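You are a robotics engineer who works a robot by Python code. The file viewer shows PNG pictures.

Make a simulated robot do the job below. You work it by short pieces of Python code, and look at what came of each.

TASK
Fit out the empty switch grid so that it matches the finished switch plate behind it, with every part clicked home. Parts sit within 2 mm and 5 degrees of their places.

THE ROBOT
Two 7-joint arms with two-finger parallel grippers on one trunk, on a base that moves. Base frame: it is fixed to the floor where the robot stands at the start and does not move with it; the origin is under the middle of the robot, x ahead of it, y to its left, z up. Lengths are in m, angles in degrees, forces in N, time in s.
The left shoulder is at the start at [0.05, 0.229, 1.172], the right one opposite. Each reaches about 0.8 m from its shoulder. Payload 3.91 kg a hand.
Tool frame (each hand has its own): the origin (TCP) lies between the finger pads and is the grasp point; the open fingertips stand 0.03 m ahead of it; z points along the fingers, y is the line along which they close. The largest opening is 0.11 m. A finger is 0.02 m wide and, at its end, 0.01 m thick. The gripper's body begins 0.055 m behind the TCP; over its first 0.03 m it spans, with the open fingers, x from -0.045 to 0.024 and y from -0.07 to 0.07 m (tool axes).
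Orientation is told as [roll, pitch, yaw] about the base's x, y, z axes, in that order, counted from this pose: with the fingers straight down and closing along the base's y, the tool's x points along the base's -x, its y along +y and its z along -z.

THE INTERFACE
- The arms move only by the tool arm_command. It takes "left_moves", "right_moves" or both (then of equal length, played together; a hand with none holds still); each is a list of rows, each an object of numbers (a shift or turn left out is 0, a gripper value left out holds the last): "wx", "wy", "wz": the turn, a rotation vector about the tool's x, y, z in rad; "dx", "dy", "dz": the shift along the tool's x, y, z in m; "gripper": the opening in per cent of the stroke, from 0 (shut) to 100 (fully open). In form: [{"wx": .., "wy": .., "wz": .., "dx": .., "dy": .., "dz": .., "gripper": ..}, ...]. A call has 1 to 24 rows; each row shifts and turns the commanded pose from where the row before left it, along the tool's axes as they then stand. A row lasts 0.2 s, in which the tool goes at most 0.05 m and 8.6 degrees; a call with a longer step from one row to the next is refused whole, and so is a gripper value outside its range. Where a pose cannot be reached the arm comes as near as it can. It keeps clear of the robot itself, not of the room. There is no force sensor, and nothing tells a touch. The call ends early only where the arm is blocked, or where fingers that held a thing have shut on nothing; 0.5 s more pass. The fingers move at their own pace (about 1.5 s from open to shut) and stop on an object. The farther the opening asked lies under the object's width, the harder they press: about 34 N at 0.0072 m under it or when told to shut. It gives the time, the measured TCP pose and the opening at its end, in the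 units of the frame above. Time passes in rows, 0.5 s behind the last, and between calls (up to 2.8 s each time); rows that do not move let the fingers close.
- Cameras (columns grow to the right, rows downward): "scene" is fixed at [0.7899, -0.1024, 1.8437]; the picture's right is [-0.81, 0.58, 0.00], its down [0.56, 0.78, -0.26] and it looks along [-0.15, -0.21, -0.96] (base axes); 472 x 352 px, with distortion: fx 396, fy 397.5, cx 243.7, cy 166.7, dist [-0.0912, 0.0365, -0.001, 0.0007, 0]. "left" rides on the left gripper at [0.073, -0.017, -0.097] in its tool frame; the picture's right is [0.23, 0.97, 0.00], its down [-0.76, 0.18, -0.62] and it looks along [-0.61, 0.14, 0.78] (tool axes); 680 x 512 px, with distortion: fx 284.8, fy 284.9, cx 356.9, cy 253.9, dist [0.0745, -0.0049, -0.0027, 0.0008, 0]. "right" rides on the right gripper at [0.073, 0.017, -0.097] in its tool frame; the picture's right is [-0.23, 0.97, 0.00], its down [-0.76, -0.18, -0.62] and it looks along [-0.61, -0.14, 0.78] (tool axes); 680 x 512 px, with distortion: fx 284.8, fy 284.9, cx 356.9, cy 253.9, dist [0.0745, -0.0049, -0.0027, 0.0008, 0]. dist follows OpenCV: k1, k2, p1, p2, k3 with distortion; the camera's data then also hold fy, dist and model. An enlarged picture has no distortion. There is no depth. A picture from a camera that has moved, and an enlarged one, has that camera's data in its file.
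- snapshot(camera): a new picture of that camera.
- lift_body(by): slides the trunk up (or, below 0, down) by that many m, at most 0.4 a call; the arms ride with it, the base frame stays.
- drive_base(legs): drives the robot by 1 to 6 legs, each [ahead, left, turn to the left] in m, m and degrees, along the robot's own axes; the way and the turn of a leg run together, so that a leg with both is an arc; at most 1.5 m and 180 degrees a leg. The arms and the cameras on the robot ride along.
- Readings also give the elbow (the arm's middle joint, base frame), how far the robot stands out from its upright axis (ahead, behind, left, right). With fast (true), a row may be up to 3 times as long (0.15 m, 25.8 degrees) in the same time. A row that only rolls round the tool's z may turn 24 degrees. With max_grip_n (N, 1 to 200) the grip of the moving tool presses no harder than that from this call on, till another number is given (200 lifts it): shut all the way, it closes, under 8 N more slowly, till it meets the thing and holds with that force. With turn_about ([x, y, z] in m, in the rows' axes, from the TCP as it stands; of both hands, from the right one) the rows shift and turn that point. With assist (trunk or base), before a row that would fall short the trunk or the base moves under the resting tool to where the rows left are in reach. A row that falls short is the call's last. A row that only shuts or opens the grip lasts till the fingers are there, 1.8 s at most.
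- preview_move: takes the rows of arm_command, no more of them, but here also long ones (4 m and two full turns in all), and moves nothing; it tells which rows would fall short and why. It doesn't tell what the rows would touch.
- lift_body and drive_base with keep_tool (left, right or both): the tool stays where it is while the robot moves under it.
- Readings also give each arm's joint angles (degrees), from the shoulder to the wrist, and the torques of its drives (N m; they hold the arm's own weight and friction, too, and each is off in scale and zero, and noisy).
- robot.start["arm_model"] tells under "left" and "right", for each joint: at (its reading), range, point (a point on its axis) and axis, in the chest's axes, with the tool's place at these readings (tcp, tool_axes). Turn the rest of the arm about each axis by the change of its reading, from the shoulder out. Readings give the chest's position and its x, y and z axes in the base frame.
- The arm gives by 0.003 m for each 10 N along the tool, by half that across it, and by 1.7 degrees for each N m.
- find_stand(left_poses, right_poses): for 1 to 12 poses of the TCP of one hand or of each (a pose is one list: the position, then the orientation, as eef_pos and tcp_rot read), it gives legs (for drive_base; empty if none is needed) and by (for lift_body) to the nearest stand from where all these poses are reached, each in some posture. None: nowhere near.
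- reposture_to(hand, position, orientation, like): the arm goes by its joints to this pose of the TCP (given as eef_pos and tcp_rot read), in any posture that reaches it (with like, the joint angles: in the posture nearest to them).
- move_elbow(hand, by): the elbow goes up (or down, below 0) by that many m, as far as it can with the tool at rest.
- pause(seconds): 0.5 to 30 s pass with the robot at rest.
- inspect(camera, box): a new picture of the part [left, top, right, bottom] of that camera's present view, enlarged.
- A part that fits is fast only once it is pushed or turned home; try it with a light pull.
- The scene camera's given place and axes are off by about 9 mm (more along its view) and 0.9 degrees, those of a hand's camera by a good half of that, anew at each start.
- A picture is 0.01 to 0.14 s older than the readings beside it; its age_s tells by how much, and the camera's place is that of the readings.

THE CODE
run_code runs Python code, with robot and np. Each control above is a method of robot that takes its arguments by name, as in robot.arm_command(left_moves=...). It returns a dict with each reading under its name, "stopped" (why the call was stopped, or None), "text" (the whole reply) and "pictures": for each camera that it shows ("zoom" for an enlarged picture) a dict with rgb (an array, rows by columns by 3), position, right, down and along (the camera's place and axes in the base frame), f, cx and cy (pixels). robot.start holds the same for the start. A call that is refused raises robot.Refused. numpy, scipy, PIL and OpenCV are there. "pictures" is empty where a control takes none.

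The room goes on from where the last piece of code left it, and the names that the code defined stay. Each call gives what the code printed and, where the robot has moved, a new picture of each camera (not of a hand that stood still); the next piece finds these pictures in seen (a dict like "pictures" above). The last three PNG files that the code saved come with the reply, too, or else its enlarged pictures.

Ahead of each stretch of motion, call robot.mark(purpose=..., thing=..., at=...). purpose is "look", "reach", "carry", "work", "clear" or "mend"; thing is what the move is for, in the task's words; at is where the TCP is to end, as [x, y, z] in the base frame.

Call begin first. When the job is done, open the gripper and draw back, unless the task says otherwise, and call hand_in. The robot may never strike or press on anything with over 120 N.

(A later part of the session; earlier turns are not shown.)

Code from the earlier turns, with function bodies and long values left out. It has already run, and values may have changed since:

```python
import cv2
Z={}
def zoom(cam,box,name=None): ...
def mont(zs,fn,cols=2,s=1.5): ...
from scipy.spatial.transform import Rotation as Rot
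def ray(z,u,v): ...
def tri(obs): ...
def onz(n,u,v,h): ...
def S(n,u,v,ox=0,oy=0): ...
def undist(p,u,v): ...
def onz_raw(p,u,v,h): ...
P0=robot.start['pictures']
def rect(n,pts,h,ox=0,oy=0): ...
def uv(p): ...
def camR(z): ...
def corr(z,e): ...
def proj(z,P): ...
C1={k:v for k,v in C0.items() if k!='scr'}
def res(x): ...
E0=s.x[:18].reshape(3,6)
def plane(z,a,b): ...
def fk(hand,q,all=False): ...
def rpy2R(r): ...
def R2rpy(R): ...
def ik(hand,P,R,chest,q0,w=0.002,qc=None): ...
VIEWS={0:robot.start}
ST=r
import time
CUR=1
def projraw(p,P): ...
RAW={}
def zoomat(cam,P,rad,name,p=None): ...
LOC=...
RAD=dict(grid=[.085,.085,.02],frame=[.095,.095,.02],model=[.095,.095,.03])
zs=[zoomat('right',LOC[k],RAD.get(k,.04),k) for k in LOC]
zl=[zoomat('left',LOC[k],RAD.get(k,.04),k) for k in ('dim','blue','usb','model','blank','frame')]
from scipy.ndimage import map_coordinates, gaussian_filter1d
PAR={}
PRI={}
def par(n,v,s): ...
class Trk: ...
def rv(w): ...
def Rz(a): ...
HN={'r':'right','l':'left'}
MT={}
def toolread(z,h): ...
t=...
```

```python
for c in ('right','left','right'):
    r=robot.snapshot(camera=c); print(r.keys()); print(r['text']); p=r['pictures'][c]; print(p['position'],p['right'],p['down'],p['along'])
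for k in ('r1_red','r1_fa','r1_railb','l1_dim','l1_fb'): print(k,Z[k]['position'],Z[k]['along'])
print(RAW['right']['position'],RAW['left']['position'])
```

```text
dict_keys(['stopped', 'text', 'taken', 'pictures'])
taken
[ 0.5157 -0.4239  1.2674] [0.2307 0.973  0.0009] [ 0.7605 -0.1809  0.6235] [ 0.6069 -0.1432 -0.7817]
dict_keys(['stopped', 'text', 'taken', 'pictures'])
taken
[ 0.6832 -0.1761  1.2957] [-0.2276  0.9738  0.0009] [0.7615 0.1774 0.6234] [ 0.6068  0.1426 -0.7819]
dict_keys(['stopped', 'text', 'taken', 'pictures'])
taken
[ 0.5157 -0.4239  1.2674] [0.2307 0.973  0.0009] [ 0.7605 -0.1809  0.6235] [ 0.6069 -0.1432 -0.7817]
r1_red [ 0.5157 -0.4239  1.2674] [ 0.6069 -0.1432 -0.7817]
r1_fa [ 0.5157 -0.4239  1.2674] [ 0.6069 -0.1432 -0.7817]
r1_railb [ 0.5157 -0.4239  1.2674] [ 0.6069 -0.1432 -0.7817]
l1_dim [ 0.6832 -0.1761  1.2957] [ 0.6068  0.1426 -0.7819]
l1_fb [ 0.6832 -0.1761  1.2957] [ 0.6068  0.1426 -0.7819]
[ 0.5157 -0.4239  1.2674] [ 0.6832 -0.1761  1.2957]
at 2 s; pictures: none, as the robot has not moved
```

```python
r=robot.pause(seconds=0.5); print(r['text']); ST=r
for c in ('right','left'):
    p=robot.snapshot(camera=c)['pictures'][c]; print(p['position'],p['right'],p['down'],p['along'])
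z=zoomat('right',LOC['red'],.04,'red2')
print(cv2.phaseCorrelate(z['rgb'].mean(2),Z['r1_red']['rgb'].mean(2)))
```

```text
time_s: 3.0
left_eef_pos: [0.7535, -0.1605, 1.1972]
left_tcp_rot: [0.0, -0.1, -0.1]
left_gripper_width: 0.1104
left_joint angles: [115.7, 6.3, -86.0, 70.7, -67.5, 104.2, -111.8]
left_joint torques: [13.19, 3.05, 5.26, -1.99, 0.08, -0.01, 0.0]
left_elbow: [0.6299, 0.1039, 1.3039]
right_eef_pos: [0.5875, -0.4416, 1.1698]
right_tcp_rot: [0.0, 0.0, -0.2]
right_gripper_width: 0.11
right_joint angles: [-1.2, 116.1, 31.2, 126.1, -51.5, 95.8, -134.1]
right_joint torques: [3.19, 6.39, 3.43, -2.81, -0.01, -0.01, 0.02]
right_elbow: [0.3715, -0.6434, 1.317]
trunk travel left (down, up): [-0.392, 0.111]
robot x, y, heading: [0.3022, -0.1393, 0.0]
stands out: [0.499, 0.295, 0.305, 0.576]
chest position: [0.2998, -0.1404, 1.1718]
chest axes: [[1.0, -0.0016, 0.0], [0.0016, 1.0, 0.0], [0.0, 0.0, 1.0]]
[ 0.5158 -0.4239  1.2676] [0.2307 0.973  0.0009] [ 0.7603 -0.1809  0.6238] [ 0.6072 -0.1432 -0.7815]
[ 0.6834 -0.176   1.2959] [-0.2277  0.9737  0.0006] [0.7613 0.1777 0.6236] [ 0.607   0.1425 -0.7818]
((-0.1831178221633536, 1.2801920795218962), 1.0559436723328413)
at 3 s; pictures: scene, 068_zoom.png
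```

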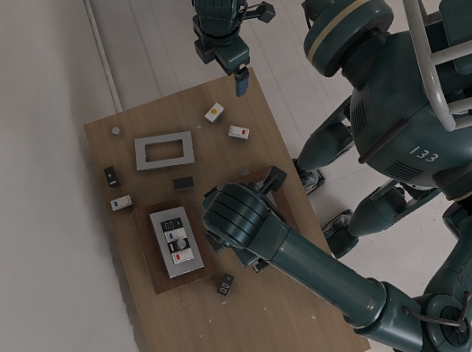

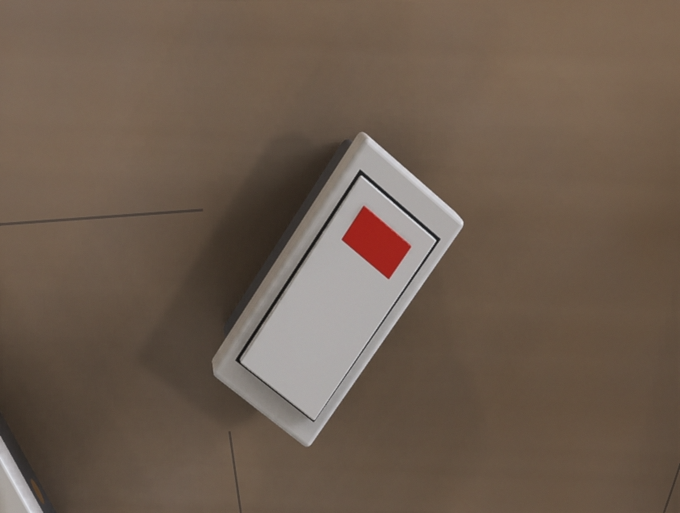

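```python
PAR.clear();PRI.clear();BLK={}
MT['r']=(MT['r'][0],np.array([.073,.017,-.097]));MT['l']=(MT['l'][0],np.array([.073,-.017,-.097]))
par('cs',np.zeros(6),[.008,.008,.012,.012,.012,.012]);par('cr',np.zeros(6),[.005,.005,.01,.008,.008,.008]);par('cl',np.zeros(6),[.005,.005,.01,.008,.008,.008])
PAR['cs']=E0[0].copy();PAR['cr']=E0[1].copy();PAR['cl']=E0[2].copy()
for c in 'srl': par('f'+c,[0.],.003)
TV={}
def addview(h,k,st,pic):
    R1=rpy2R(st[HN[h]+'_tcp_rot']);t1=np.array(st[HN[h]+'_eef_pos']);R2,t2=toolread(pic,h)
    TV[h,k]=(Rot.from_matrix([R1,R2]).mean().as_matrix(),(t1+t2)/2,st[HN[h]+'_gripper_width'])
    par(f'v{h}{k}',np.zeros(6),[.0008]*3+[.0015]*3)
for h in 'rl':
    addview(h,0,VIEWS[0],P0[HN[h]]);addview(h,1,VIEWS[1],RAW[HN[h]])
def tool(g,h,k):
    R,t,_=TV[h,k];e=g[f'v{h}{k}'];return rv(e[3:])@R,t+e[:3]
RS=camR(P0['scene']);TS=np.array(P0['scene']['position'])
def cam(g,n):
    z=Z[n];h=n[0];e=g['c'+h]
    if h=='s': R,t=RS,TS
    else:
        Rt,tt=tool(g,h,z['view']);R=Rt@MT[h][0];t=tt+Rt@MT[h][1]
    return R@rv(e[3:]),t+R@e[:3],z['f']*(1+g['f'+h][0]),z['cx']-.5,z['cy']-.5
def cproj(c,P):
    d=(np.atleast_2d(P)-c[1])@c[0];return np.stack([c[3]+c[2]*d[:,0]/d[:,2],c[4]+c[2]*d[:,1]/d[:,2]],1)
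def cray(c,u,v):
    d=c[0]@np.array([(u-c[3])/c[2],(v-c[4])/c[2],1]);return c[1],d/np.linalg.norm(d)
def conz(n,u,v,h):
    o,d=cray(cam(PAR,n),u,v);return o+d*(h-o[2])/d[2]
def solve(keys=None,free=None,it=6,verbose=True):
    keys=list(BLK) if keys is None else keys;deps={}
    for k in keys: t=Trk();BLK[k](t);deps[k]=[n for n in t.k if free is None or n in free]
    keys=[k for k in keys if deps[k]]
    ns=sorted({n for k in keys for n in deps[k]});off={};N=0
    for n in ns: off[n]=N;N+=len(PAR[n])
    for _ in range(it):
        H=np.zeros((N,N));b=np.zeros(N);allr=[]
        for n in ns:
            i=np.arange(len(PAR[n]))+off[n];w=1/PRI[n][1]**2;H[i,i]+=w;b[i]+=w*(PAR[n]-PRI[n][0])
        for k in keys:
            r=np.asarray(BLK[k](PAR));J=[];idx=[]
            if len(r)==0: continue
            for n in deps[k]:
                for j in range(len(PAR[n])):
                    PAR[n][j]+=1e-6;J.append((BLK[k](PAR)-r)*1e6);PAR[n][j]-=1e-6;idx.append(off[n]+j)
            J=np.array(J).T;w=1/np.sqrt(1+(r/1.5)**2) if _<2 else 1/(1+(r/2)**2)
            H[np.ix_(idx,idx)]+=J.T@(J*w[:,None]);b[idx]+=J.T@(w*r);allr+=list(r)
        dx=-np.linalg.solve(H,b)
        for n in ns: PAR[n]+=dx[off[n]:off[n]+len(PAR[n])]
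    C=np.linalg.inv(H);global SD,COV;SD={n:np.sqrt(np.diag(C))[off[n]:off[n]+len(PAR[n])] for n in ns};COV=(C,off)
    allr=np.abs(allr)
    if verbose: print('N',N,'res',len(allr),'med',np.median(allr).round(2),'>3:',(allr>3).sum())
def show(*ns):
    for n in ns: print(n,(PAR[n]*1000).round(2),'+-',(SD[n]*1000).round(2) if n in SD else '')
def ptobs(n,key,fn,u,v,s=.8):
    BLK['p',n,key]=lambda g:(cproj(cam(g,n),fn(g))[0]-[u,v])/s
par('tz',[.838],.02)
def freept(key,obs,table=False,s=.8):
    pn='P'+key
    if pn not in PAR:
        X=conz(*obs[0],PAR['tz'][0]) if table else tri(obs)[0]
        par(pn,X[:2] if table else X,.1)
    fn=(lambda g:np.r_[g[pn],g['tz']]) if len(PAR[pn])==2 else (lambda g:g[pn])
    for n,u,v in obs: ptobs(n,key,fn,u,v,s)
C1['scrA']+=[('r1_yel',207,33)];C1['scrB']+=[('r1_yel',573,8),('r1_red',202,211)];C1['spot']+=[('r1_yel',404,478)]
C1['scrE']+=[('r1_frame',562,549-513)];C1['spot2']+=[('r1_usb',355,954-513),('l1_usb',433.5,886-513)];C1['spot4']+=[('r1_grid',646.5,989-513),('l1_grid',489.5,910.5-513)]
C1['green']+=[('r1_usb',319.5,783.5-513),('l1_usb',342.5,741-513)];C1['yel']+=[('r1_yel',334,303.5)];C1['red']+=[('r1_red',376,244)]
C1['A']+=[('r1_grid',109,923-513)];C1['B']+=[('r1_grid',181,702-513)];C1['C']+=[('r1_grid',563.5,720.5-513)];C1['D']+=[('r1_grid',443,936-513),('l1_grid',339,779-513)]
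C1['S1']+=[('r1_grid',166,821-513)];C1['S2']+=[('r1_grid',477.5,834.5-513),('l1_grid',389,595-513)]
C1['mred']+=[('l1_model',437,886-513)];C1['mblue']+=[('l1_model',296,822-513)];C1['mc']+=[('l1_model',596,789-513)]
C1['fr1']+=[('r1_frame',237,558-513)];C1['fr2']+=[('r1_frame',533,628-513)]
C1['scrF']=[S('s_blank',93,267),('r1_frame',547.5,927-513)]
C1['scrG']=[S('s_frame',347,999,0,526),('r1_frame',531,862-513)]
C1['scrH']=[S('s_db',1304,272,708,0),('r1_dim',502,49.5),('l1_dim',626,71)]
C1['scrI']=[S('s_db',1280,221,708,0),('r1_dim',446,54),('l1_dim',543,42)]
C1['scrJ']=[S('s_usb',755,306,708,0),('l1_usb',163,970-513),('l_usb',253,987-513)]
C1['spot5']=[('l1_grid',101,840-513),('r1_fb',403,24)]
C1['dimmark']=[S('s_db',1002,222,708,0),('r1_dim',381,285),('l1_dim',355,321.5)]
C1['bluemark']=[S('s_db',1029,409,708,0),('r1_dim',547.5,307),('l1_blue',279,334.5)]
C1['shaft']=[S('s_db',973.5,160,708,0),('r1_dim',326,303),('l1_dim',245,300.5)]
C1['knob']=[S('s_knob',1023.5,750.5,708,526),('r1_knob',320.5,789-513)]
for k,o in C1.items(): freept(k,o,table=k[:3] in('scr','spo'))
par('fing',[.0096,.0005,.03,.011],[.001,.0005,.0003,.003]); par('rail',[.024,.022,.041,-.065,.048,-.0745],[.001,.003,.003,.003,.003,.003])
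def toolpt(n,key,f,u,v,s):
    h=n[0];k=Z[n]['view']
    def fn(g): R,t=tool(g,h,k);return t+R@np.array(f(g,TV[h,k][2]))
    ptobs(n,key,fn,u,v,s)
for n,sy,pts in [('r1_fa',-1,[(465,39),(539,178)]),('r1_fb',1,[(102,47),(99,221)]),('l1_fa',-1,[(541,60),(550,260)]),('l1_fb',1,[(208,38),(121,190)])]:
    for sx,(u,v) in zip((1,-1),pts): toolpt(n,f'tip{sx}',lambda g,w,sx=sx,sy=sy:[sx*g['fing'][0],sy*(.055+g['fing'][1]),g['fing'][2]],u,v,4 if sx>0 else 1.5)
for n,i,sy,u,v in [('r1_raila',2,-1,272,731-513),('r1_raila',1,-1,546,695-513),('r1_railb',1,1,78,768-513),('r1_railb',2,1,371,730-513)]:
    toolpt(n,f'scr{i}',lambda g,w,i=i,sy=sy:[g['rail'][0],sy*g['rail'][i],g['rail'][3]],u,v,1)
for n,sy,u,v in [('r1_raila',-1,61,906-513),('r1_railb',1,617,850-513)]:
    toolpt(n,'rc',lambda g,w,sy=sy:[g['rail'][0],sy*g['rail'][4],g['rail'][5]],u,v,2)
solve(it=8); show('cs','cr','cl','fs','fr','fl','tz','fing','rail','vr0','vr1','vl0','vl1',*['P'+k for k in ('A','B','C','D','red','green','dimmark','bluemark','shaft','knob','fr1','mred','mc')])
for k in BLK:
    r=BLK[k](PAR)
    if np.abs(r).max()>2: print(k,r)
```

```text
N 146 res 250 med 0.24 >3: 4
cs [ 2.36 -0.64 -5.71  1.98  3.32 -3.8 ] +- [2.49 2.27 3.22 2.25 2.46 1.46]
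cr [-0.91 -2.83 -5.26 -2.41 14.7  -7.09] +- [0.24 0.39 1.24 1.85 1.34 0.83]
cl [ 1.85 -2.58 13.02  0.66  5.6  -6.76] +- [0.32 0.37 1.1  1.91 1.91 1.18]
fs [-0.28] +- [2.85]
fr [1.36] +- [1.92]
fl [-0.47] +- [2.21]
tz [838.39] +- [1.57]
fing [ 9.81  0.4  29.97 11.  ] +- [0.14 0.43 0.3  3.  ]
rail [ 23.28  25.04  45.63 -63.6   54.33 -73.84] +- [0.51 0.3  0.55 0.81 0.66 0.87]
vr0 [-0.22 -0.07  0.1   0.04  0.12  0.1 ] +- [0.66 0.62 0.64 1.13 1.28 1.09]
vr1 [ 0.36  0.28 -0.23 -0.77 -0.14 -0.17] +- [0.58 0.62 0.55 1.07 1.28 1.1 ]
vl0 [ 0.11  0.29 -0.04  0.06 -0.52  0.4 ] +- [0.61 0.62 0.58 1.18 1.34 1.06]
vl1 [-0.23 -0.53  0.14 -0.03  0.55 -0.22] +- [0.66 0.56 0.57 1.18 1.35 1.08]
PA [ 679.61 -275.06  884.24] +- [1.11 0.59 1.55]
PB [ 604.27 -255.39  884.42] +- [0.98 0.53 1.48]
PC [ 640.12 -120.25  884.03] +- [1.04 0.6  1.49]
PD [ 715.66 -139.97  883.54] +- [1.11 0.61 1.52]
Pred [ 574.9  -392.22  875.65] +- [0.96 0.63 1.48]
Pgreen [ 818.6  -113.27  874.06] +- [1.3  0.7  1.55]
Pdimmark [ 924.52 -476.7   874.15] +- [1.53 0.96 1.57]
Pbluemark [ 946.28 -423.81  875.42] +- [1.56 0.89 1.58]
Pshaft [ 920.78 -494.8   881.64] +- [1.52 0.98 1.56]
Pknob [ 848.59 -605.05  853.49] +- [1.49 1.18 1.7 ]
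Pfr1 [ 683.92 -485.92  850.19] +- [1.16 0.85 1.62]
Pmred [ 883.73 -217.82  931.83] +- [1.41 0.68 1.54]
Pmc [ 849.   -169.1   899.04] +- [1.36 0.68 1.57]
('p', 'r1_usb', 'spot2') [  -3.456  -164.5962]
('p', 'r1_grid', 'spot4') [-175.0132  -78.4669]
at 3 s; pictures: none, as the robot has not moved
```

```python
del BLK['p','r1_usb','spot2'],BLK['p','r1_grid','spot4']
# models: local edges {name:(P0,P1,radius,n1,n2)}; boxes for occlusion
def boxedges(E,pre,c,h,r):
    for ax in range(3):
        i,j=(ax+1)%3,(ax+2)%3
        for si in(-1,1):
            for sj in(-1,1):
                E[f'{pre}{ax}{si:+d}{sj:+d}']=('box',c,h,r,ax,i,j,si,sj)
def rectedges(E,pre,c,h):
    for ax in(0,1):
        for s in(-1,1): E[f'{pre}{ax}{s:+d}']=('rect',c,h,ax,s)
def edge(e,g):
    if e[0]=='box':
        _,c,h,r,ax,i,j,si,sj=e;c=np.array(c(g),float);h=h(g);r=r(g);c[i]+=si*(h[i]-r);c[j]+=sj*(h[j]-r)
        a=c.copy();a[ax]-=h[ax]-r;c[ax]+=h[ax]-r;n1=np.zeros(3);n2=np.zeros(3);n1[i]=si;n2[j]=sj;return a,c,r,n1,n2
    if e[0]=='rect':
        _,c,h,ax,s=e;c=np.array(c(g),float);h=h(g);c[1-ax]+=s*h[1-ax];a=c.copy();a[ax]-=h[ax];c[ax]+=h[ax];return a,c,0,None,None
    a,b=e[1](g);return np.array(a,float),np.array(b,float),0,None,None
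par('mod',[.0495,.0243,.008,.042,.021,.028],.002);par('bev',[.0007,.0007,.0004],.0003)
par('gd',[.078,.14,.0438,.023,.025,.003],.002);par('fd',[.0875,.151,.012,.051,.102],.002)
par('rmark',[.0127,.0034,.006,.0012],.001);par('dmark',[.0185,.0018,.0085,.0001],[.001,.001,.001,.0002]);par('umark',[-.015,.002,.003,.0002,.0025,.0145,.0033,.0075,.0002],[.002,.001,.001,.0003,.002,.002,.001,.001,.0003])
MODEL={}
def modmodel(kind):
    E={};B=[(lambda g:[0,0,-g['mod'][2]/2],lambda g:g['mod'][:3]/2),(lambda g:[0,0,-g['mod'][2]-g['mod'][5]/2],lambda g:g['mod'][3:]/2)]
    boxedges(E,'h',*B[0],lambda g:g['bev'][0]);boxedges(E,'b',*B[1],lambda g:g['bev'][1])
    for k in ('b0-1+1','b0+1+1','b1+1-1','b1+1+1'): del E[k]
    if kind=='rocker': rectedges(E,'m',lambda g:[g['rmark'][0],0,g['rmark'][3]],lambda g:g['rmark'][1:3])
    if kind=='dim': rectedges(E,'m',lambda g:[g['dmark'][0],0,g['dmark'][3]],lambda g:g['dmark'][1:3])
    if kind=='usb':
        rectedges(E,'m',lambda g:[g['umark'][0],0,g['umark'][3]],lambda g:g['umark'][1:3])
        for i in(4,5): rectedges(E,f'p{i}',lambda g,i=i:[g['umark'][i],0,g['umark'][8]],lambda g:g['umark'][6:8])
    return E,B
for k in('rocker','dim','usb','plain'): MODEL[k]=modmodel(k)
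E={};rectedges(E,'o',lambda g:[0,0,0],lambda g:g['gd'][:2]/2)
for i in range(4): rectedges(E,f's{i}',lambda g,i=i:[0,(i-1.5)*g['gd'][4],0],lambda g:g['gd'][2:4]/2)
MODEL['grid']=(E,[])
E={};boxedges(E,'o',lambda g:[0,0,-g['fd'][2]/2],lambda g:g['fd'][:3]/2,lambda g:g['bev'][2]);rectedges(E,'i',lambda g:[0,0,0],lambda g:g['fd'][3:5]/2)
MODEL['frame']=(E,[])
OBJ={}
def tablemod(n,kind,x,y,yaw):
    par('o'+n,[x,y,np.radians(yaw)],[.05,.05,.5]);OBJ[n]=(kind,lambda g:(Rz(g['o'+n][2]),np.r_[g['o'+n][:2],g['tz'][0]+(g['fd'][2] if kind=='frame' else g['mod'][2]+g['mod'][5])]))
def rect2(n,pts,h,ox=0,oy=0): return np.array([conz(*S(n,u,v,ox,oy),h) for u,v in pts]).mean(0)[:2]
tablemod('red','rocker',*rect2('s_ry',[(402,312),(567,342),(552,416),(386,385)],.8742),133.3)
tablemod('yel','plain',*rect2('s_ry',[(279,110),(343,157),(240,277),(176,229)],.8742),16.4)
tablemod('dim','dim',*rect2('s_db',[(917,109),(997,77),(1051,224),(971,256)],.8742,708,0),78.3)
tablemod('blue','rocker',*rect2('s_db',[(979,384),(1145,326),(1168,403),(1002,462)],.8742,708,0),-15.2)
tablemod('usb','usb',*rect2('s_usb',[(1025,154),(1104,191),(1027,361),(948,322)],.8742,708,0),29.6)
tablemod('blank','plain',*rect2('s_blank',[(250,214),(421,184),(432,262),(261,294)],.8742),155)
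tablemod('frame','frame',*rect2('s_frame',[(85,651),(579,580),(613,852),(108,925)],.8502,0,526),63.2)
par('ogrid',[.65991,-.19767,.884,np.radians(-14.8)],[.05,.05,.05,.5]);OBJ['grid']=('grid',lambda g:(Rz(g['ogrid'][3]),g['ogrid'][:3]))
def hitbox(o,P,R,t,c,h):
    o=R.T@(o-t)-c;d=(P-t)@R-c-o;d[np.abs(d)<1e-12]=1e-12
    t1=(-h-o)/d;t2=(h-o)/d;tn=np.minimum(t1,t2).max(1);tf=np.maximum(t1,t2).min(1)
    return (tn<tf)&(tn<1)&(tf>0)
def objboxes(o,shr=.0002):
    kind,pf=OBJ[o];R,t=pf(PAR);return [(R,t,np.array(c(PAR)),np.array(h(PAR))-shr) for c,h in MODEL[kind][1]]
def handboxes(h,k):
    R,t=tool(PAR,h,k);w=TV[h,k][2]/2
    B=[(R,t,np.array([0,0,-.085]),np.array([.024,.056,.031]))]
    for s in(-1,1): B+=[(R,t,np.array([0,s*(w+.0055),-.012]),np.array([.0108,.006,.0425])),(R,t,np.array([0,s*(w+.0085),-.024]),np.array([.012,.009,.034]))]
    return B
MEAS={}
def measure(n,o,w=6,occ=(),skip=(),only=None,minc=3.,hands=None,sig=.5):
    c=cam(PAR,n);img=Z[n]['rgb'].astype(np.float32);H,W=img.shape[:2];kind,pf=OBJ[o];R,t=pf(PAR)
    for k in [k for k in BLK if k[:3]==('e',n,o)]: del BLK[k]
    own=objboxes(o);boxes=sum([objboxes(x,-.0006) for x in occ if x!=o],[])
    for hk in (hands if hands is not None else ([(n[0],Z[n]['view'])] if n[0]!='s' else [])): boxes+=handboxes(*hk)
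    out=[]
    for en,e in MODEL[kind][0].items():
        if any(en.startswith(s) for s in skip) or (only and not any(en.startswith(s) for s in only)): continue
        a,b,r,n1,n2=edge(e,PAR);a=R@a+t;b=R@b+t;v=c[1]-(a+b)/2;v/=np.linalg.norm(v);sg=0
        nn=np.cross(a-c[1],b-c[1]);nn/=np.linalg.norm(nn)
        if n1 is not None:
            if (R@n1@v)*(R@n2@v)>0: continue
            sg=np.sign(nn@(R@(n1+n2)));a=a+nn*sg*r;b=b+nn*sg*r
        if kind=='frame' and en[0]=='i' and (R[:,1-e[3]]*e[4])@v<0: continue
        pa,pb=cproj(c,[a,b]);L=np.linalg.norm(pb-pa)
        if L<14 or L>5000: continue
        s=np.linspace(3/L,1-3/L,max(6,int(L/1.5)));P=a+np.outer(s,b-a);q=cproj(c,P)
        ok=(q[:,0]>w+3)&(q[:,0]<W-w-4)&(q[:,1]>w+3)&(q[:,1]<H-w-4)
        for B in boxes+([(*own[0][:3],own[0][3]+.0007)] if en[0]=='b' and own else []): ok&=~hitbox(c[1],P,*B)
        if ok.sum()<6: continue
        q=q[ok];tv=(pb-pa)/L;nv=np.array([-tv[1],tv[0]]);offs=np.arange(-w-3,w+3.01,.25)
        X=q[:,None,:]+offs[None,:,None]*nv
        pr=np.stack([map_coordinates(img[...,ch],[X[...,1],X[...,0]],order=1) for ch in range(3)],-1)
        G=gaussian_filter1d(pr,2.5,axis=1,order=1)*4
        sl=(q-q[0])@tv;span=sl[-1];sl=sl/span-.5;best=(0,)
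        for dl in np.arange(-min(w,span*.04+.5),min(w,span*.04+.5)+.01,.25):
            sh=np.round(dl*sl*4).astype(int);idx=np.clip(np.arange(len(offs))[None]+sh[:,None],0,len(offs)-1)
            m=np.linalg.norm(G[np.arange(len(q))[:,None],idx].mean(0),axis=1)
            pk=[i for i in np.where((m[1:-1]>=m[:-2])&(m[1:-1]>m[2:]))[0]+1 if abs(offs[i])<=w]
            for i in pk:
                sc=m[i]*np.exp(-.5*(offs[i]/(.6*w))**2)
                if sc>best[0]: best=(sc,m[i],offs[i]+.25*.5*(m[i-1]-m[i+1])/(m[i-1]-2*m[i]+m[i+1]),dl)
        if best[0]==0 or best[1]<minc: continue
        pts=np.array([q[0]+tv*span*f+nv*(best[2]+best[3]*(f-.5)) for f in(.15,.85)])
        out.append((en,e,sg,pts,sig*(1+4/best[1])*(1+15/span),best[1]))
    MEAS[n,o]=out
    def fn(g):
        c=cam(g,n);R,t=pf(g);Rc=R.T@c[0];oc=R.T@(c[1]-t);res=[]
        for en,e,sg,pts,s,_ in MEAS[n,o]:
            a,b,r,_,_=edge(e,g);a=a-oc;b=b-oc;nn=np.array([a[1]*b[2]-a[2]*b[1],a[2]*b[0]-a[0]*b[2],a[0]*b[1]-a[1]*b[0]])
            if sg: nn=nn/np.sqrt(nn@nn)*sg*r;a=a+nn;b=b+nn;nn=np.array([a[1]*b[2]-a[2]*b[1],a[2]*b[0]-a[0]*b[2],a[0]*b[1]-a[1]*b[0]])
            l=nn@Rc;res+=list(((pts[:,0]-c[3])*l[0]+(pts[:,1]-c[4])*l[1]+c[2]*l[2])/np.hypot(l[0],l[1])/s)
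        return np.array(res)
    if out: BLK['e',n,o]=fn
def overlay(n,objs=None,extra=(),s=1):
    img=cv2.resize(Z[n]['rgb'],None,fx=s,fy=s,interpolation=cv2.INTER_CUBIC);img=(255*(img/255.)**.7).astype(np.uint8);c=cam(PAR,n)
    I=lambda p:tuple(int(x) for x in np.round(((p+.5)*s-.5)*16))
    for (m,o),out in MEAS.items():
        if m!=n or (objs and o not in objs) or ('e',n,o) not in BLK: continue
        r=BLK['e',n,o](PAR).reshape(-1,2)
        for (en,e,sg,pts,_,_),rr in zip(out,r): cv2.line(img,I(pts[0]),I(pts[1]),(0,255,0) if np.abs(rr).max()<2.5 else (255,0,0),1,cv2.LINE_AA,4)
    for o in extra:
        kind,pf=OBJ[o];R,t=pf(PAR)
        for en,e in MODEL[kind][0].items():
            a,b,r,n1,n2=edge(e,PAR)
            if n1 is not None: a=a+(n1+n2)*r;b=b+(n1+n2)*r
            p=cproj(c,[R@a+t,R@b+t]);cv2.line(img,I(p[0]),I(p[1]),(255,255,0),1,cv2.LINE_AA,4)
    return img
PAIRS=[(n,'grid') for n in('s_grid','r_grid','l_grid','l_usb','r1_grid','l1_grid')]+[(n,'red') for n in('s_ry','r_ry','l_red','r1_red')]+[(n,'yel') for n in('s_ry','r_ry','r1_yel')]+[(n,'dim') for n in('s_db','r1_dim','l1_dim')]+[(n,'blue') for n in('s_db','r1_blue','l1_blue')]+[(n,'usb') for n in('s_usb','l_usb','r1_usb','l1_usb')]+[(n,'blank') for n in('s_blank','r1_blank','l1_blank')]+[(n,'frame') for n in('s_frame','l_frame','r1_frame','l1_frame')]
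t=time.time()
for w in(6,3):
    for n,o in PAIRS: measure(n,o,w)
    solve(it=5)
print(time.time()-t)
show('mod','bev','gd','fd','rmark','dmark','umark','tz','ogrid','ored','oblue','odim','ousb','oframe','cr','cl','fr','fl','fs')
mont([overlay(n) for n in('r1_grid','l_red','r1_usb','l1_dim')],'m1.png',s=1);mont([overlay(n) for n in('r_ry','r1_frame','l1_usb','r1_red')],'m2.png',s=1)
```

```text
N 208 res 900 med 0.22 >3: 31
N 208 res 930 med 0.2 >3: 3
4.889306545257568
mod [49.95 24.98 11.92 43.6  21.69 23.87] +- [0.12 0.08 0.15 0.19 0.12 0.13]
bev [0.95 0.91 0.11] +- [0.15 0.21 0.23]
gd [ 78.26 140.34  44.42  22.37  25.42   3.  ] +- [0.18 0.28 0.11 0.07 0.06 2.  ]
fd [ 87.9  151.85  12.34  51.22 102.4 ] +- [0.23 0.37 0.2  0.18 0.32]
rmark [12.52  3.55  6.    1.43] +- [0.07 0.05 0.05 0.12]
dmark [18.48  1.6   8.12  0.18] +- [0.1  0.06 0.19 0.14]
umark [-15.99   2.05   3.09   0.26   2.    14.01   3.52   7.56   0.28] +- [0.16 0.09 0.15 0.21 0.12 0.12 0.05 0.06 0.15]
tz [838.26] +- [1.42]
ogrid [ 660.08 -197.55  884.16 -258.45] +- [0.86 0.46 1.35 1.39]
ored [ 583.62 -401.29 2314.01] +- [0.84 0.56 1.94]
oblue [ 934.2  -420.24 -264.93] +- [1.27 0.73 3.34]
odim [ 920.76 -494.56 1368.  ] +- [1.28 0.82 3.35]
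ousb [ 832.68 -105.14  517.24] +- [1.09 0.62 2.29]
oframe [ 771.42 -480.87 1102.42] +- [1.07 0.72 1.43]
cr [-1.02 -2.87 -4.63 -2.53 15.44 -6.95] +- [0.22 0.33 1.19 1.31 1.19 0.8 ]
cl [ 1.9  -2.74 13.15 -0.26  5.34 -6.71] +- [0.25 0.31 1.07 1.26 1.44 1.12]
fr [-0.16] +- [1.29]
fl [0.14] +- [1.12]
fs [0.48] +- [2.73]
at 3 s; pictures: m1.png, m2.png
```

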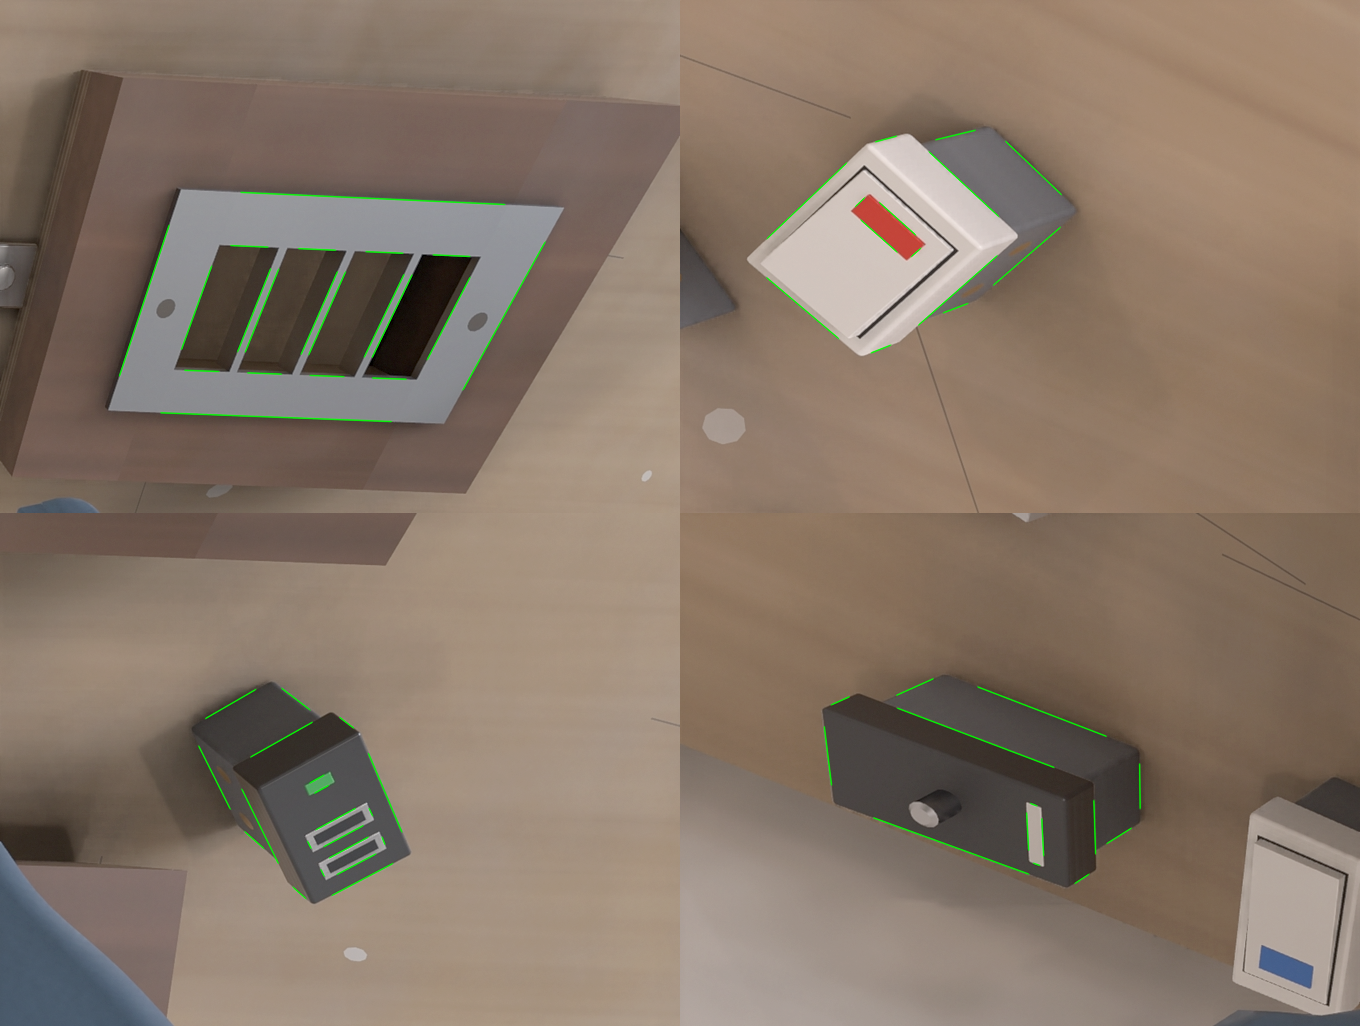

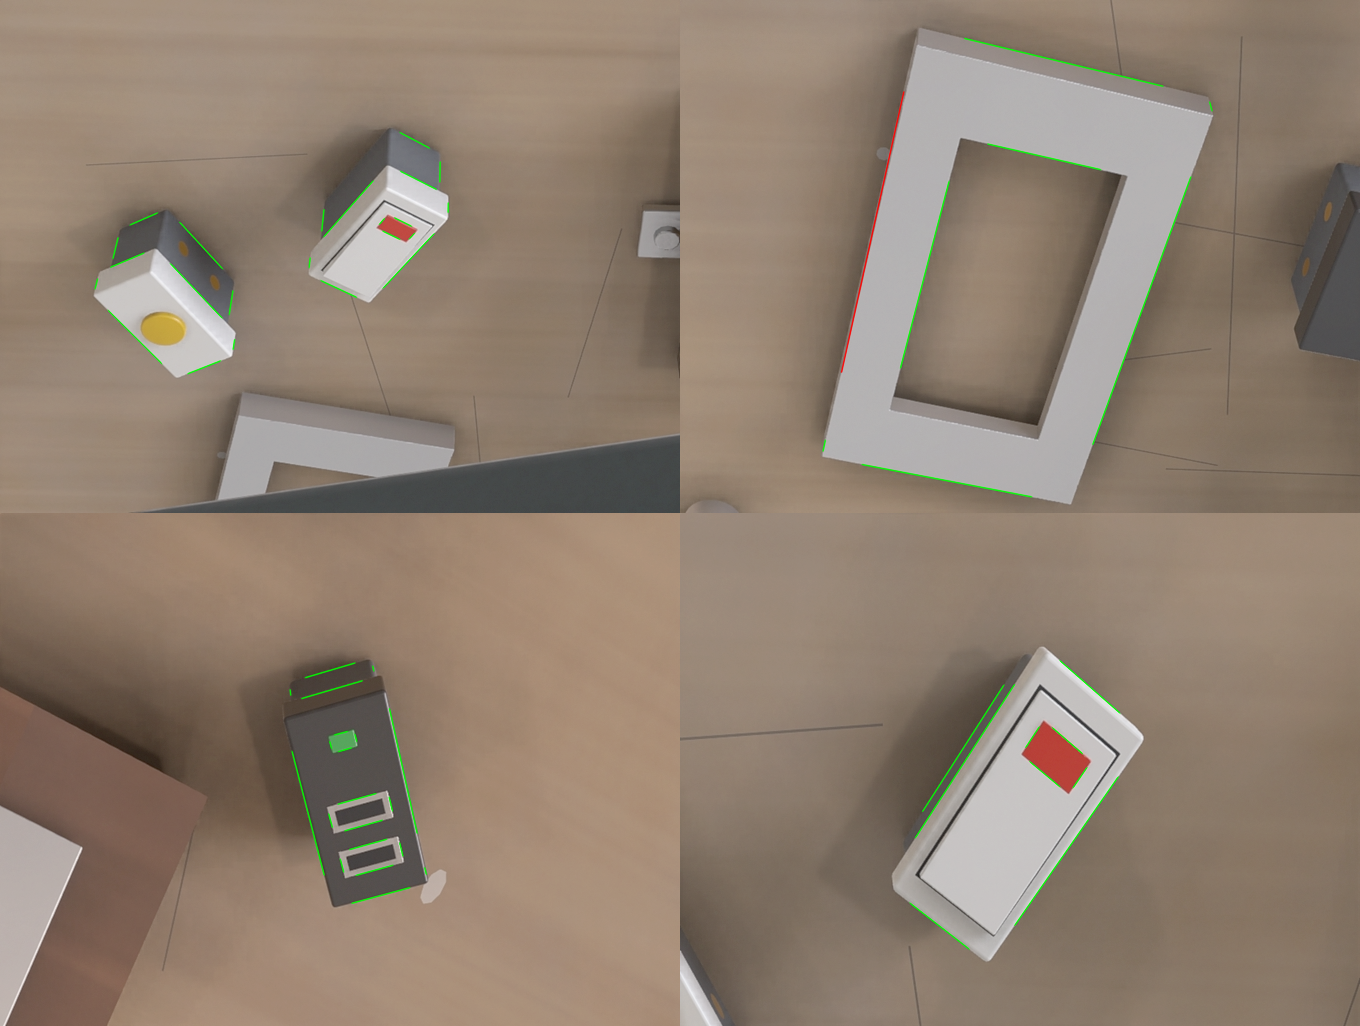

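```python
for c in 'srl': PRI['f'+c]=(np.zeros(1),np.array([.0003]))
PRI['mod']=(np.array([.05,.025,.012,.0436,.0216,.024]),np.array([.0001,.0001,.0002,.0005,.0005,.0002]))
PRI['gd']=(np.array([.0784,.1404,.0444,.0224,.0254,.003]),np.array([.001,.001,.0003,.0003,.00005,.002]))
freept('st1',[S('s_model',94,594,0,526),('r1_blue',542,371),S('s_db',1193,447,708,0)],s=1.5)
freept('st2',[S('s_usb',931,160,708,0),('r1_usb',187,871-513),('l1_usb',207,797-513)],s=1.5)
freept('st3',[S('s_model',181,627,0,526),('r1_model',40,927-513)],s=1.5)
freept('mknob',[S('s_model',366,793,0,526),('l1_model',379,818-513),('l_model',273,325)],s=1.5)
solve()
ang=PAR['ogrid'][3];U=Rz(ang)[:,0];V=Rz(ang)[:,1]
for k in('st1','st2','st3','mknob','knob','shaft','mred','mblue','mc'): print(k,PAR['P'+k],uv(PAR['P'+k]))
for o in OBJ: print(o,uv(OBJ[o][1](PAR)[1]))
nrm=np.cross(PAR['Pst3']-PAR['Pmc'],V);nrm/=np.linalg.norm(nrm);print('normal',nrm,[(k,round(1000*(PAR['P'+k]-PAR['Pmc'])@nrm,2)) for k in('mred','mblue','mknob','st1','st2')])
def cplane(n,a,b):
    c=cam(PAR,n);o,d1=cray(c,*a);_,d2=cray(c,*b);n=np.cross(d1,d2);n/=np.linalg.norm(n);return n,n@o
n1,k1=cplane('s_wall',S('',279,526,0,526)[1:],S('',401,918,0,526)[1:]);n2,k2=cplane('r_wall',(0,242),(408,254))
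for vv in (-1.3,-.9,-.2): print(uv(np.linalg.solve(np.array([n1,n2,V]),[k1,k2,vv])))
def mkrows(R,t,way,lin=.045,rot=8.0):
    # way: list of (R,t,grip or None[,lin]) ; straight segments
    rows=[]
    for wp in way:
        R1,t1,gr=wp[:3];l=wp[3] if len(wp)>3 else lin
        w=Rot.from_matrix(R.T@R1).as_rotvec();n=int(max(1,np.ceil(np.linalg.norm(t1-t)/l-1e-9),np.ceil(np.degrees(np.linalg.norm(w))/rot)))
        Rc=R
        for i in range(n):
            d=Rc.T@(t1-t)/n;row=dict(zip(('dx','dy','dz','wx','wy','wz'),[float(x) for x in np.r_[d,w/n]]))
            if gr is not None: row['gripper']=float(gr)
            rows.append(row);Rc=Rc@rv(w/n)
        R,t=R1,np.array(t1)
    return rows
Rl,tl=tool(PAR,'l',1)
for pos,rpy in [([.56,.27,1.04],[0,-15,-80]),([.60,.29,1.04],[0,-15,-85]),([.60,.27,1.05],[0,-10,-75]),([.55,.25,1.05],[0,-15,-65]),([.62,.30,1.06],[0,-15,-75])]:
    t1=U*pos[0]+V*pos[1]+[0,0,pos[2]];R1=rpy2R(rpy);rows=mkrows(Rl,tl,[(R1,t1,None)])
    p=dict(RAW['left']);Rc=R1@MT['l'][0];p['right'],p['down'],p['along']=Rc.T;p['position']=t1+R1@MT['l'][1]+Rc@PAR['cl'][:3]
    print(t1,rpy,len(rows),projraw(p,PAR['ogrid'][:3]),robot.preview_move(left_moves=rows)['text'])
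```

```text
N 220 res 952 med 0.19 >3: 3
st1 [ 0.9047 -0.3658  0.9457] [ 0.9682 -0.1224  0.9457]
st2 [ 0.8392 -0.1415  0.8757] [0.8474 0.0777 0.8757]
st3 [ 0.8835 -0.3347  0.9429] [ 0.9397 -0.0978  0.9429]
mknob [ 0.8598 -0.2379  0.9377] [ 0.8921 -0.0102  0.9377]
knob [ 0.8488 -0.6048  0.8534] [ 0.9752 -0.3679  0.8534]
shaft [ 0.921  -0.4946  0.8816] [ 1.0168 -0.2428  0.8816]
mred [ 0.884  -0.2176  0.9319] [0.9102 0.0156 0.9319]
mblue [ 0.871  -0.2664  0.932 ] [ 0.9102 -0.035   0.932 ]
mc [ 0.8493 -0.1688  0.899 ] [0.8642 0.0538 0.899 ]
red [ 0.6668 -0.2388  0.874 ]
yel [ 0.7088 -0.3145  0.874 ]
dim [ 1.0167 -0.2428  0.874 ]
blue [ 1.0107 -0.1675  0.874 ]
usb [0.832  0.1112 0.874 ]
blank [ 0.8466 -0.1608  0.874 ]
frame [ 0.8688 -0.2678  0.8505]
grid [ 0.6887 -0.0223  0.8841]
normal [-0.4856  0.1284  0.8647] [('mred', np.float64(5.26)), ('mblue', np.float64(5.42)), ('mknob', np.float64(19.39)), ('st1', np.float64(-11.88)), ('st2', np.float64(-11.74))]
[ 1.0838 -1.3     0.1017]
[ 1.0865 -0.9     0.097 ]
[ 1.0913 -0.2     0.0888]
[0.6104 0.1179 1.04  ] [0, -15, -80] 11 [[313.4359 291.2583]] left hand would fall short: row 9, 10, 11 (row 9: joint 7 at its end (1 is at the shoulder); short by 0.007 m and 2.0 degrees; another posture of the arm reaches the last pose; with assist the robot looks for a place from which the rows are in reach)
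[0.6542 0.127  1.04  ] [0, -15, -85] 11 [[302.7612 290.9702]] left hand would fall short: row 8, 9, 10, 11 (row 8: joint 7 at its end (1 is at the shoulder); short by 0.007 m and 2.0 degrees; another posture of the arm reaches the last pose; with assist the robot looks for a place from which the rows are in reach)
[0.6491 0.1077 1.05  ] [0, -10, -75] 10 [[270.4684 291.8083]] left hand would fall short: row 9, 10 (row 9: joint 7 at its end (1 is at the shoulder); short by 0.028 m and 7.0 degrees; another posture of the arm reaches the last pose; with assist the robot looks for a place from which the rows are in reach)
[0.5956 0.1011 1.05  ] [0, -15, -65] 9 [[274.9998 272.3704]] left hand would fall short: row 9 (row 9: joint 7 at its end (1 is at the shoulder); short by 0.026 m and 5.0 degrees; another posture of the arm reaches the last pose; with assist the robot looks for a place from which the rows are in reach)
[0.6761 0.1316 1.06  ] [0, -15, -75] 10 [[254.9145 268.7874]] left hand would fall short: row 8, 9, 10 (row 8: joint 7 at its end (1 is at the shoulder); short by 0.017 m and 4.0 degrees; another posture of the arm reaches the last pose; with assist the robot looks for a place from which the rows are in reach)
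at 3 s; pictures: scene
```

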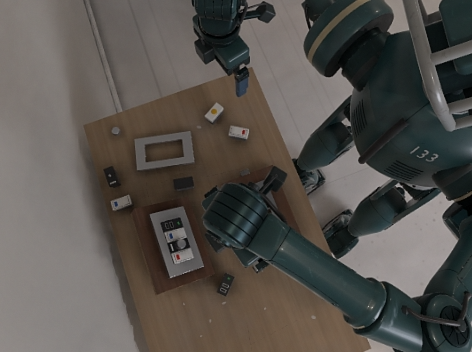

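```python
for pos,rpy in [([.56,.25,1.05],[-20,-10,-40]),([.54,.24,1.04],[-20,-15,-40]),([.54,.24,1.04],[-25,-10,-35]),([.58,.27,1.05],[-30,-5,-35]),([.52,.20,1.04],[-20,-15,-40])]:
    t1=U*pos[0]+V*pos[1]+[0,0,pos[2]];R1=rpy2R(rpy);rows=mkrows(Rl,tl,[(R1,t1,None)])
    p=dict(RAW['left']);Rc=R1@MT['l'][0];p['right'],p['down'],p['along']=Rc.T;p['position']=t1+R1@MT['l'][1]+Rc@PAR['cl'][:3]
    G=PAR['ogrid'][:3]
    print(t1,rpy,len(rows),uv(p['position']),projraw(p,[G+V*.05,G-V*.05+[0,0,.04]]).round().tolist(),robot.preview_move(left_moves=rows)['text'])
    print(ik('left',t1,R1,np.array(ST['chest position']),np.array(ST['left_joint angles'])))
```

```text
[0.6053 0.0986 1.05  ] [-20, -10, -40] 8 [0.4934 0.2992 1.1216] [[277.0, 237.0], [205.0, 251.0]] every row is in reach
(array([  52.8465,   73.6105,  -36.7203,  130.8967,  -68.9339,   94.8259, -164.8408]), np.float64(0.00023168744070389342))
[0.5834 0.094  1.04  ] [-20, -15, -40] 8 [0.468  0.2917 1.1042] [[292.0, 238.0], [223.0, 252.0]] every row is in reach
(array([  26.3867,   72.8741,  -10.2435,  137.642 ,  -71.9145,   93.412 , -165.4282]), np.float64(0.00031129602222986993))
[0.5834 0.094  1.04  ] [-25, -10, -35] 8 [0.4722 0.2899 1.1099] [[288.0, 243.0], [216.0, 248.0]] every row is in reach
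(array([  32.3747,   73.9651,  -17.9219,  134.5473,  -67.8892,   93.2448, -161.1681]), np.float64(0.00021786063618854773))
[0.6297 0.1128 1.05  ] [-30, -5, -35] 8 [0.5208 0.3243 1.1243] [[276.0, 226.0], [206.0, 228.0]] every row is in reach
(array([  53.3062,   70.6284,  -39.0436,  119.1315,  -63.2163,   98.6299, -166.2366]), np.float64(0.00026188646536848026))
[0.5538 0.0605 1.04  ] [-20, -15, -40] 8 [0.448  0.2517 1.1042] [[320.0, 251.0], [250.0, 264.0]] left hand would fall short: row 8 (row 8: joint 4 at its end (1 is at the shoulder); short by 0.018 m and 2.0 degrees; the last pose is in reach with the trunk moved by -0.05 m; with assist the robot looks for a place from which the rows are in reach)
(array([  35.0019,   71.0786,  -18.7887,  144.    ,  -71.9891,   91.2629, -156.2914]), np.float64(0.054101795447592534))
at 3 s; pictures: scene
```

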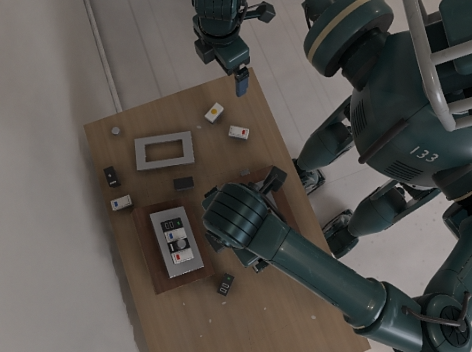

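```python
def newview(st):
    global CUR,ST
    CUR+=1;ST=st;VIEWS[CUR]=st
    for h in 'rl':
        RAW[HN[h]]=robot.snapshot(camera=HN[h])['pictures'][HN[h]];addview(h,CUR,st,RAW[HN[h]])
def brief(r): print(r['stopped'],r['time_s'],r['right_eef_pos'],r['right_tcp_rot'],r['right_gripper_width'],r['right_joint angles'],r['right_joint torques'],r['chest position'])
t1=U*.55+V*.245+[0,0,1.045];R1=rpy2R([-28,-10,-35]);rows=mkrows(Rl,tl,[(R1,t1,None)])
pv=robot.preview_move(left_moves=rows)['text'];print(pv)
if pv.startswith('every'):
    robot.mark(purpose='clear',thing='switch grid (left hand out of the way)',at=t1.tolist())
    r=robot.arm_command(left_moves=rows);print(r['text']);newview(r)
```

```text
every row is in reach
time_s: 5.1
left_eef_pos: [0.5925, 0.098, 1.0443]
left_tcp_rot: [-28.4, -10.2, -35.0]
left_gripper_width: 0.1104
left_joint angles: [84.0, 83.7, -75.6, 130.9, -59.1, 81.3, -170.6]
left_joint torques: [6.16, 1.56, 4.95, -0.77, 0.4, -0.12, 0.1]
left_elbow: [0.4026, 0.3949, 1.171]
right_eef_pos: [0.5877, -0.4418, 1.1697]
right_tcp_rot: [0.1, 0.0, -0.2]
right_gripper_width: 0.11
right_joint angles: [-1.2, 116.1, 31.2, 126.1, -51.5, 95.8, -134.1]
right_joint torques: [3.08, 7.33, 3.3, -2.63, -0.08, -0.04, 0.08]
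right_elbow: [0.3715, -0.6434, 1.317]
left joints allow a turn about the tool's z of: [0.0, -340.0]
trunk travel left (down, up): [-0.392, 0.111]
robot x, y, heading: [0.3022, -0.1393, 0.0]
stands out: [0.372, 0.295, 0.598, 0.576]
chest position: [0.3, -0.1405, 1.172]
chest axes: [[1.0, -0.0017, -0.0002], [0.0017, 1.0, 0.0001], [0.0002, -0.0001, 1.0]]
at 5 s; pictures: scene, left
```

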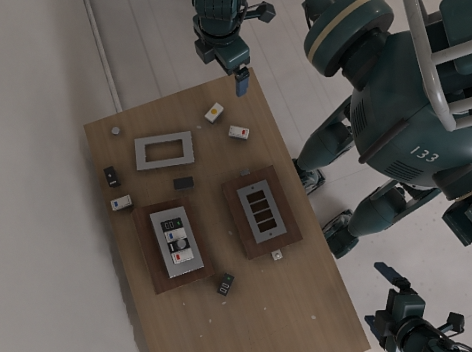

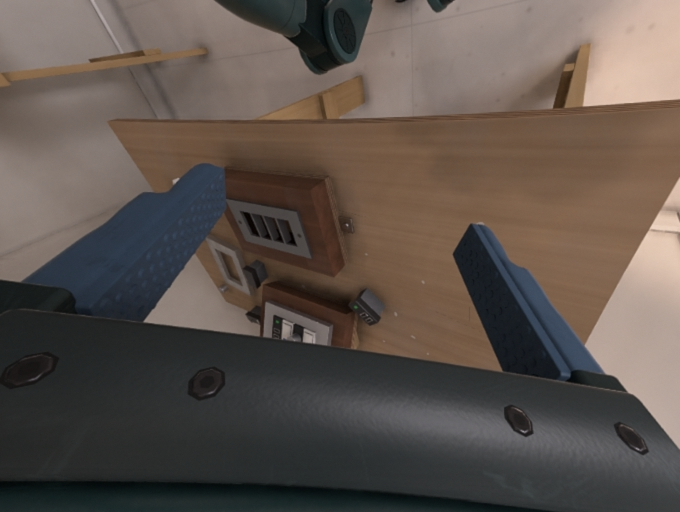

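```python
def coarse(n,o,rng=40,occ=(),hands=None,only=None):
    c=cam(PAR,n);img=cv2.GaussianBlur(np.sqrt(Z[n]['rgb'].astype(np.float32)),(0,0),1.5);H,W=img.shape[:2];kind,pf=OBJ[o];R,t=pf(PAR)
    gx=cv2.Sobel(img,-1,1,0);gy=cv2.Sobel(img,-1,0,1);Q=[];Nn=[]
    own=objboxes(o);boxes=sum([objboxes(x,-.0006) for x in occ if x!=o],[])
    for hk in (hands if hands is not None else ([(n[0],Z[n]['view'])] if n[0]!='s' else [])): boxes+=handboxes(*hk)
    for en,e in MODEL[kind][0].items():
        if only and not any(en.startswith(s) for s in only): continue
        a,b,r,n1,n2=edge(e,PAR);a=R@a+t;b=R@b+t;v=c[1]-(a+b)/2
        if n1 is not None:
            if (R@n1@v)*(R@n2@v)>0: continue
            nn=np.cross(a-c[1],b-c[1]);nn/=np.linalg.norm(nn);sg=np.sign(nn@(R@(n1+n2)));a=a+nn*sg*r;b=b+nn*sg*r
        pa,pb=cproj(c,[a,b]);L=np.linalg.norm(pb-pa)
        if L<10: continue
        P=a+np.outer(np.linspace(.05,.95,max(3,int(L/8))),b-a);q=cproj(c,P);ok=(q[:,0]>0)&(q[:,0]<W)&(q[:,1]>0)&(q[:,1]<H)
        for B in boxes+(own[:1] if en[0]=='b' else []): ok&=~hitbox(c[1],P,*B)
        tv=(pb-pa)/L;Q+=list(q[ok]);Nn+=[[-tv[1],tv[0]]]*int(ok.sum())
    Q=np.round(Q).astype(int);Nn=np.array(Nn);best=(0,0,0)
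    for du in range(-rng,rng+1):
        for dv in range(-rng,rng+1):
            x=np.clip(Q[:,0]+du,0,W-1);y=np.clip(Q[:,1]+dv,0,H-1)
            sc=np.sqrt(np.linalg.norm(gx[y,x]*Nn[:,:1]+gy[y,x]*Nn[:,1:],axis=1)).mean()
            if sc>best[0]: best=(sc,du,dv)
    return best[1:]
def track(pairs,free,rng=40,ws=(8,4,2.5),**kw):
    ks=[]
    for n,o in pairs:
        d=coarse(n,o,rng,kw.get('occ',()),kw.get('hands'));u,v=cproj(cam(PAR,n),OBJ[o][1](PAR)[1])[0]+d
        ptobs(n,'tmp'+o,lambda g,o=o:OBJ[o][1](g)[1],u,v,1.5);ks.append(('p',n,'tmp'+o));print(n,o,d,end='; ')
    solve(ks,free,it=4,verbose=False)
    for k in ks: del BLK[k]
    for w in ws:
        for n,o in pairs: measure(n,o,w,**kw)
        solve([('e',n,o) for n,o in pairs if ('e',n,o) in BLK],free,it=4,verbose=w==ws[-1])
zoomat('left',PAR['ogrid'][:3],[.07,.075,.02],'grid');zoomat('left',LOC['usb'],.04,'usb');zoomat('left',LOC['model'],.06,'model')
track([('l2_grid','grid'),('l2_usb','usb')],['vl2'])
solve();show('mod','gd','tz','ogrid','ored','cr','cl','vl2')
mont([overlay(n) for n in('l2_grid','l2_usb','l2_model')],'m1.png',s=1)
```

```text
l2_grid grid (-3, -4); l2_usb usb (-4, -4); N 6 res 78 med 0.23 >3: 0
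N 226 res 1030 med 0.19 >3: 3
mod [49.98 24.99 11.92 43.7  21.72 23.85] +- [0.07 0.05 0.11 0.15 0.11 0.1 ]
gd [ 78.22 140.27  44.42  22.37  25.41   3.  ] +- [0.13 0.17 0.08 0.06 0.03 2.  ]
tz [838.92] +- [0.88]
ogrid [ 659.63 -197.72  884.81 -258.8 ] +- [0.6  0.41 0.86 1.24]
ored [ 583.15 -401.36 2313.66] +- [0.64 0.47 1.85]
cr [-0.98 -2.79 -5.32 -2.54 15.16 -6.84] +- [0.21 0.31 0.96 1.25 1.13 0.79]
cl [ 1.97 -2.75 12.55 -1.04  4.99 -6.77] +- [0.21 0.28 0.86 1.07 1.19 1.  ]
vl2 [ 0.35  0.41  0.06 -0.97 -0.82  0.64] +- [0.5  0.62 0.49 1.03 1.03 1.06]
at 5 s; pictures: m1.png
```

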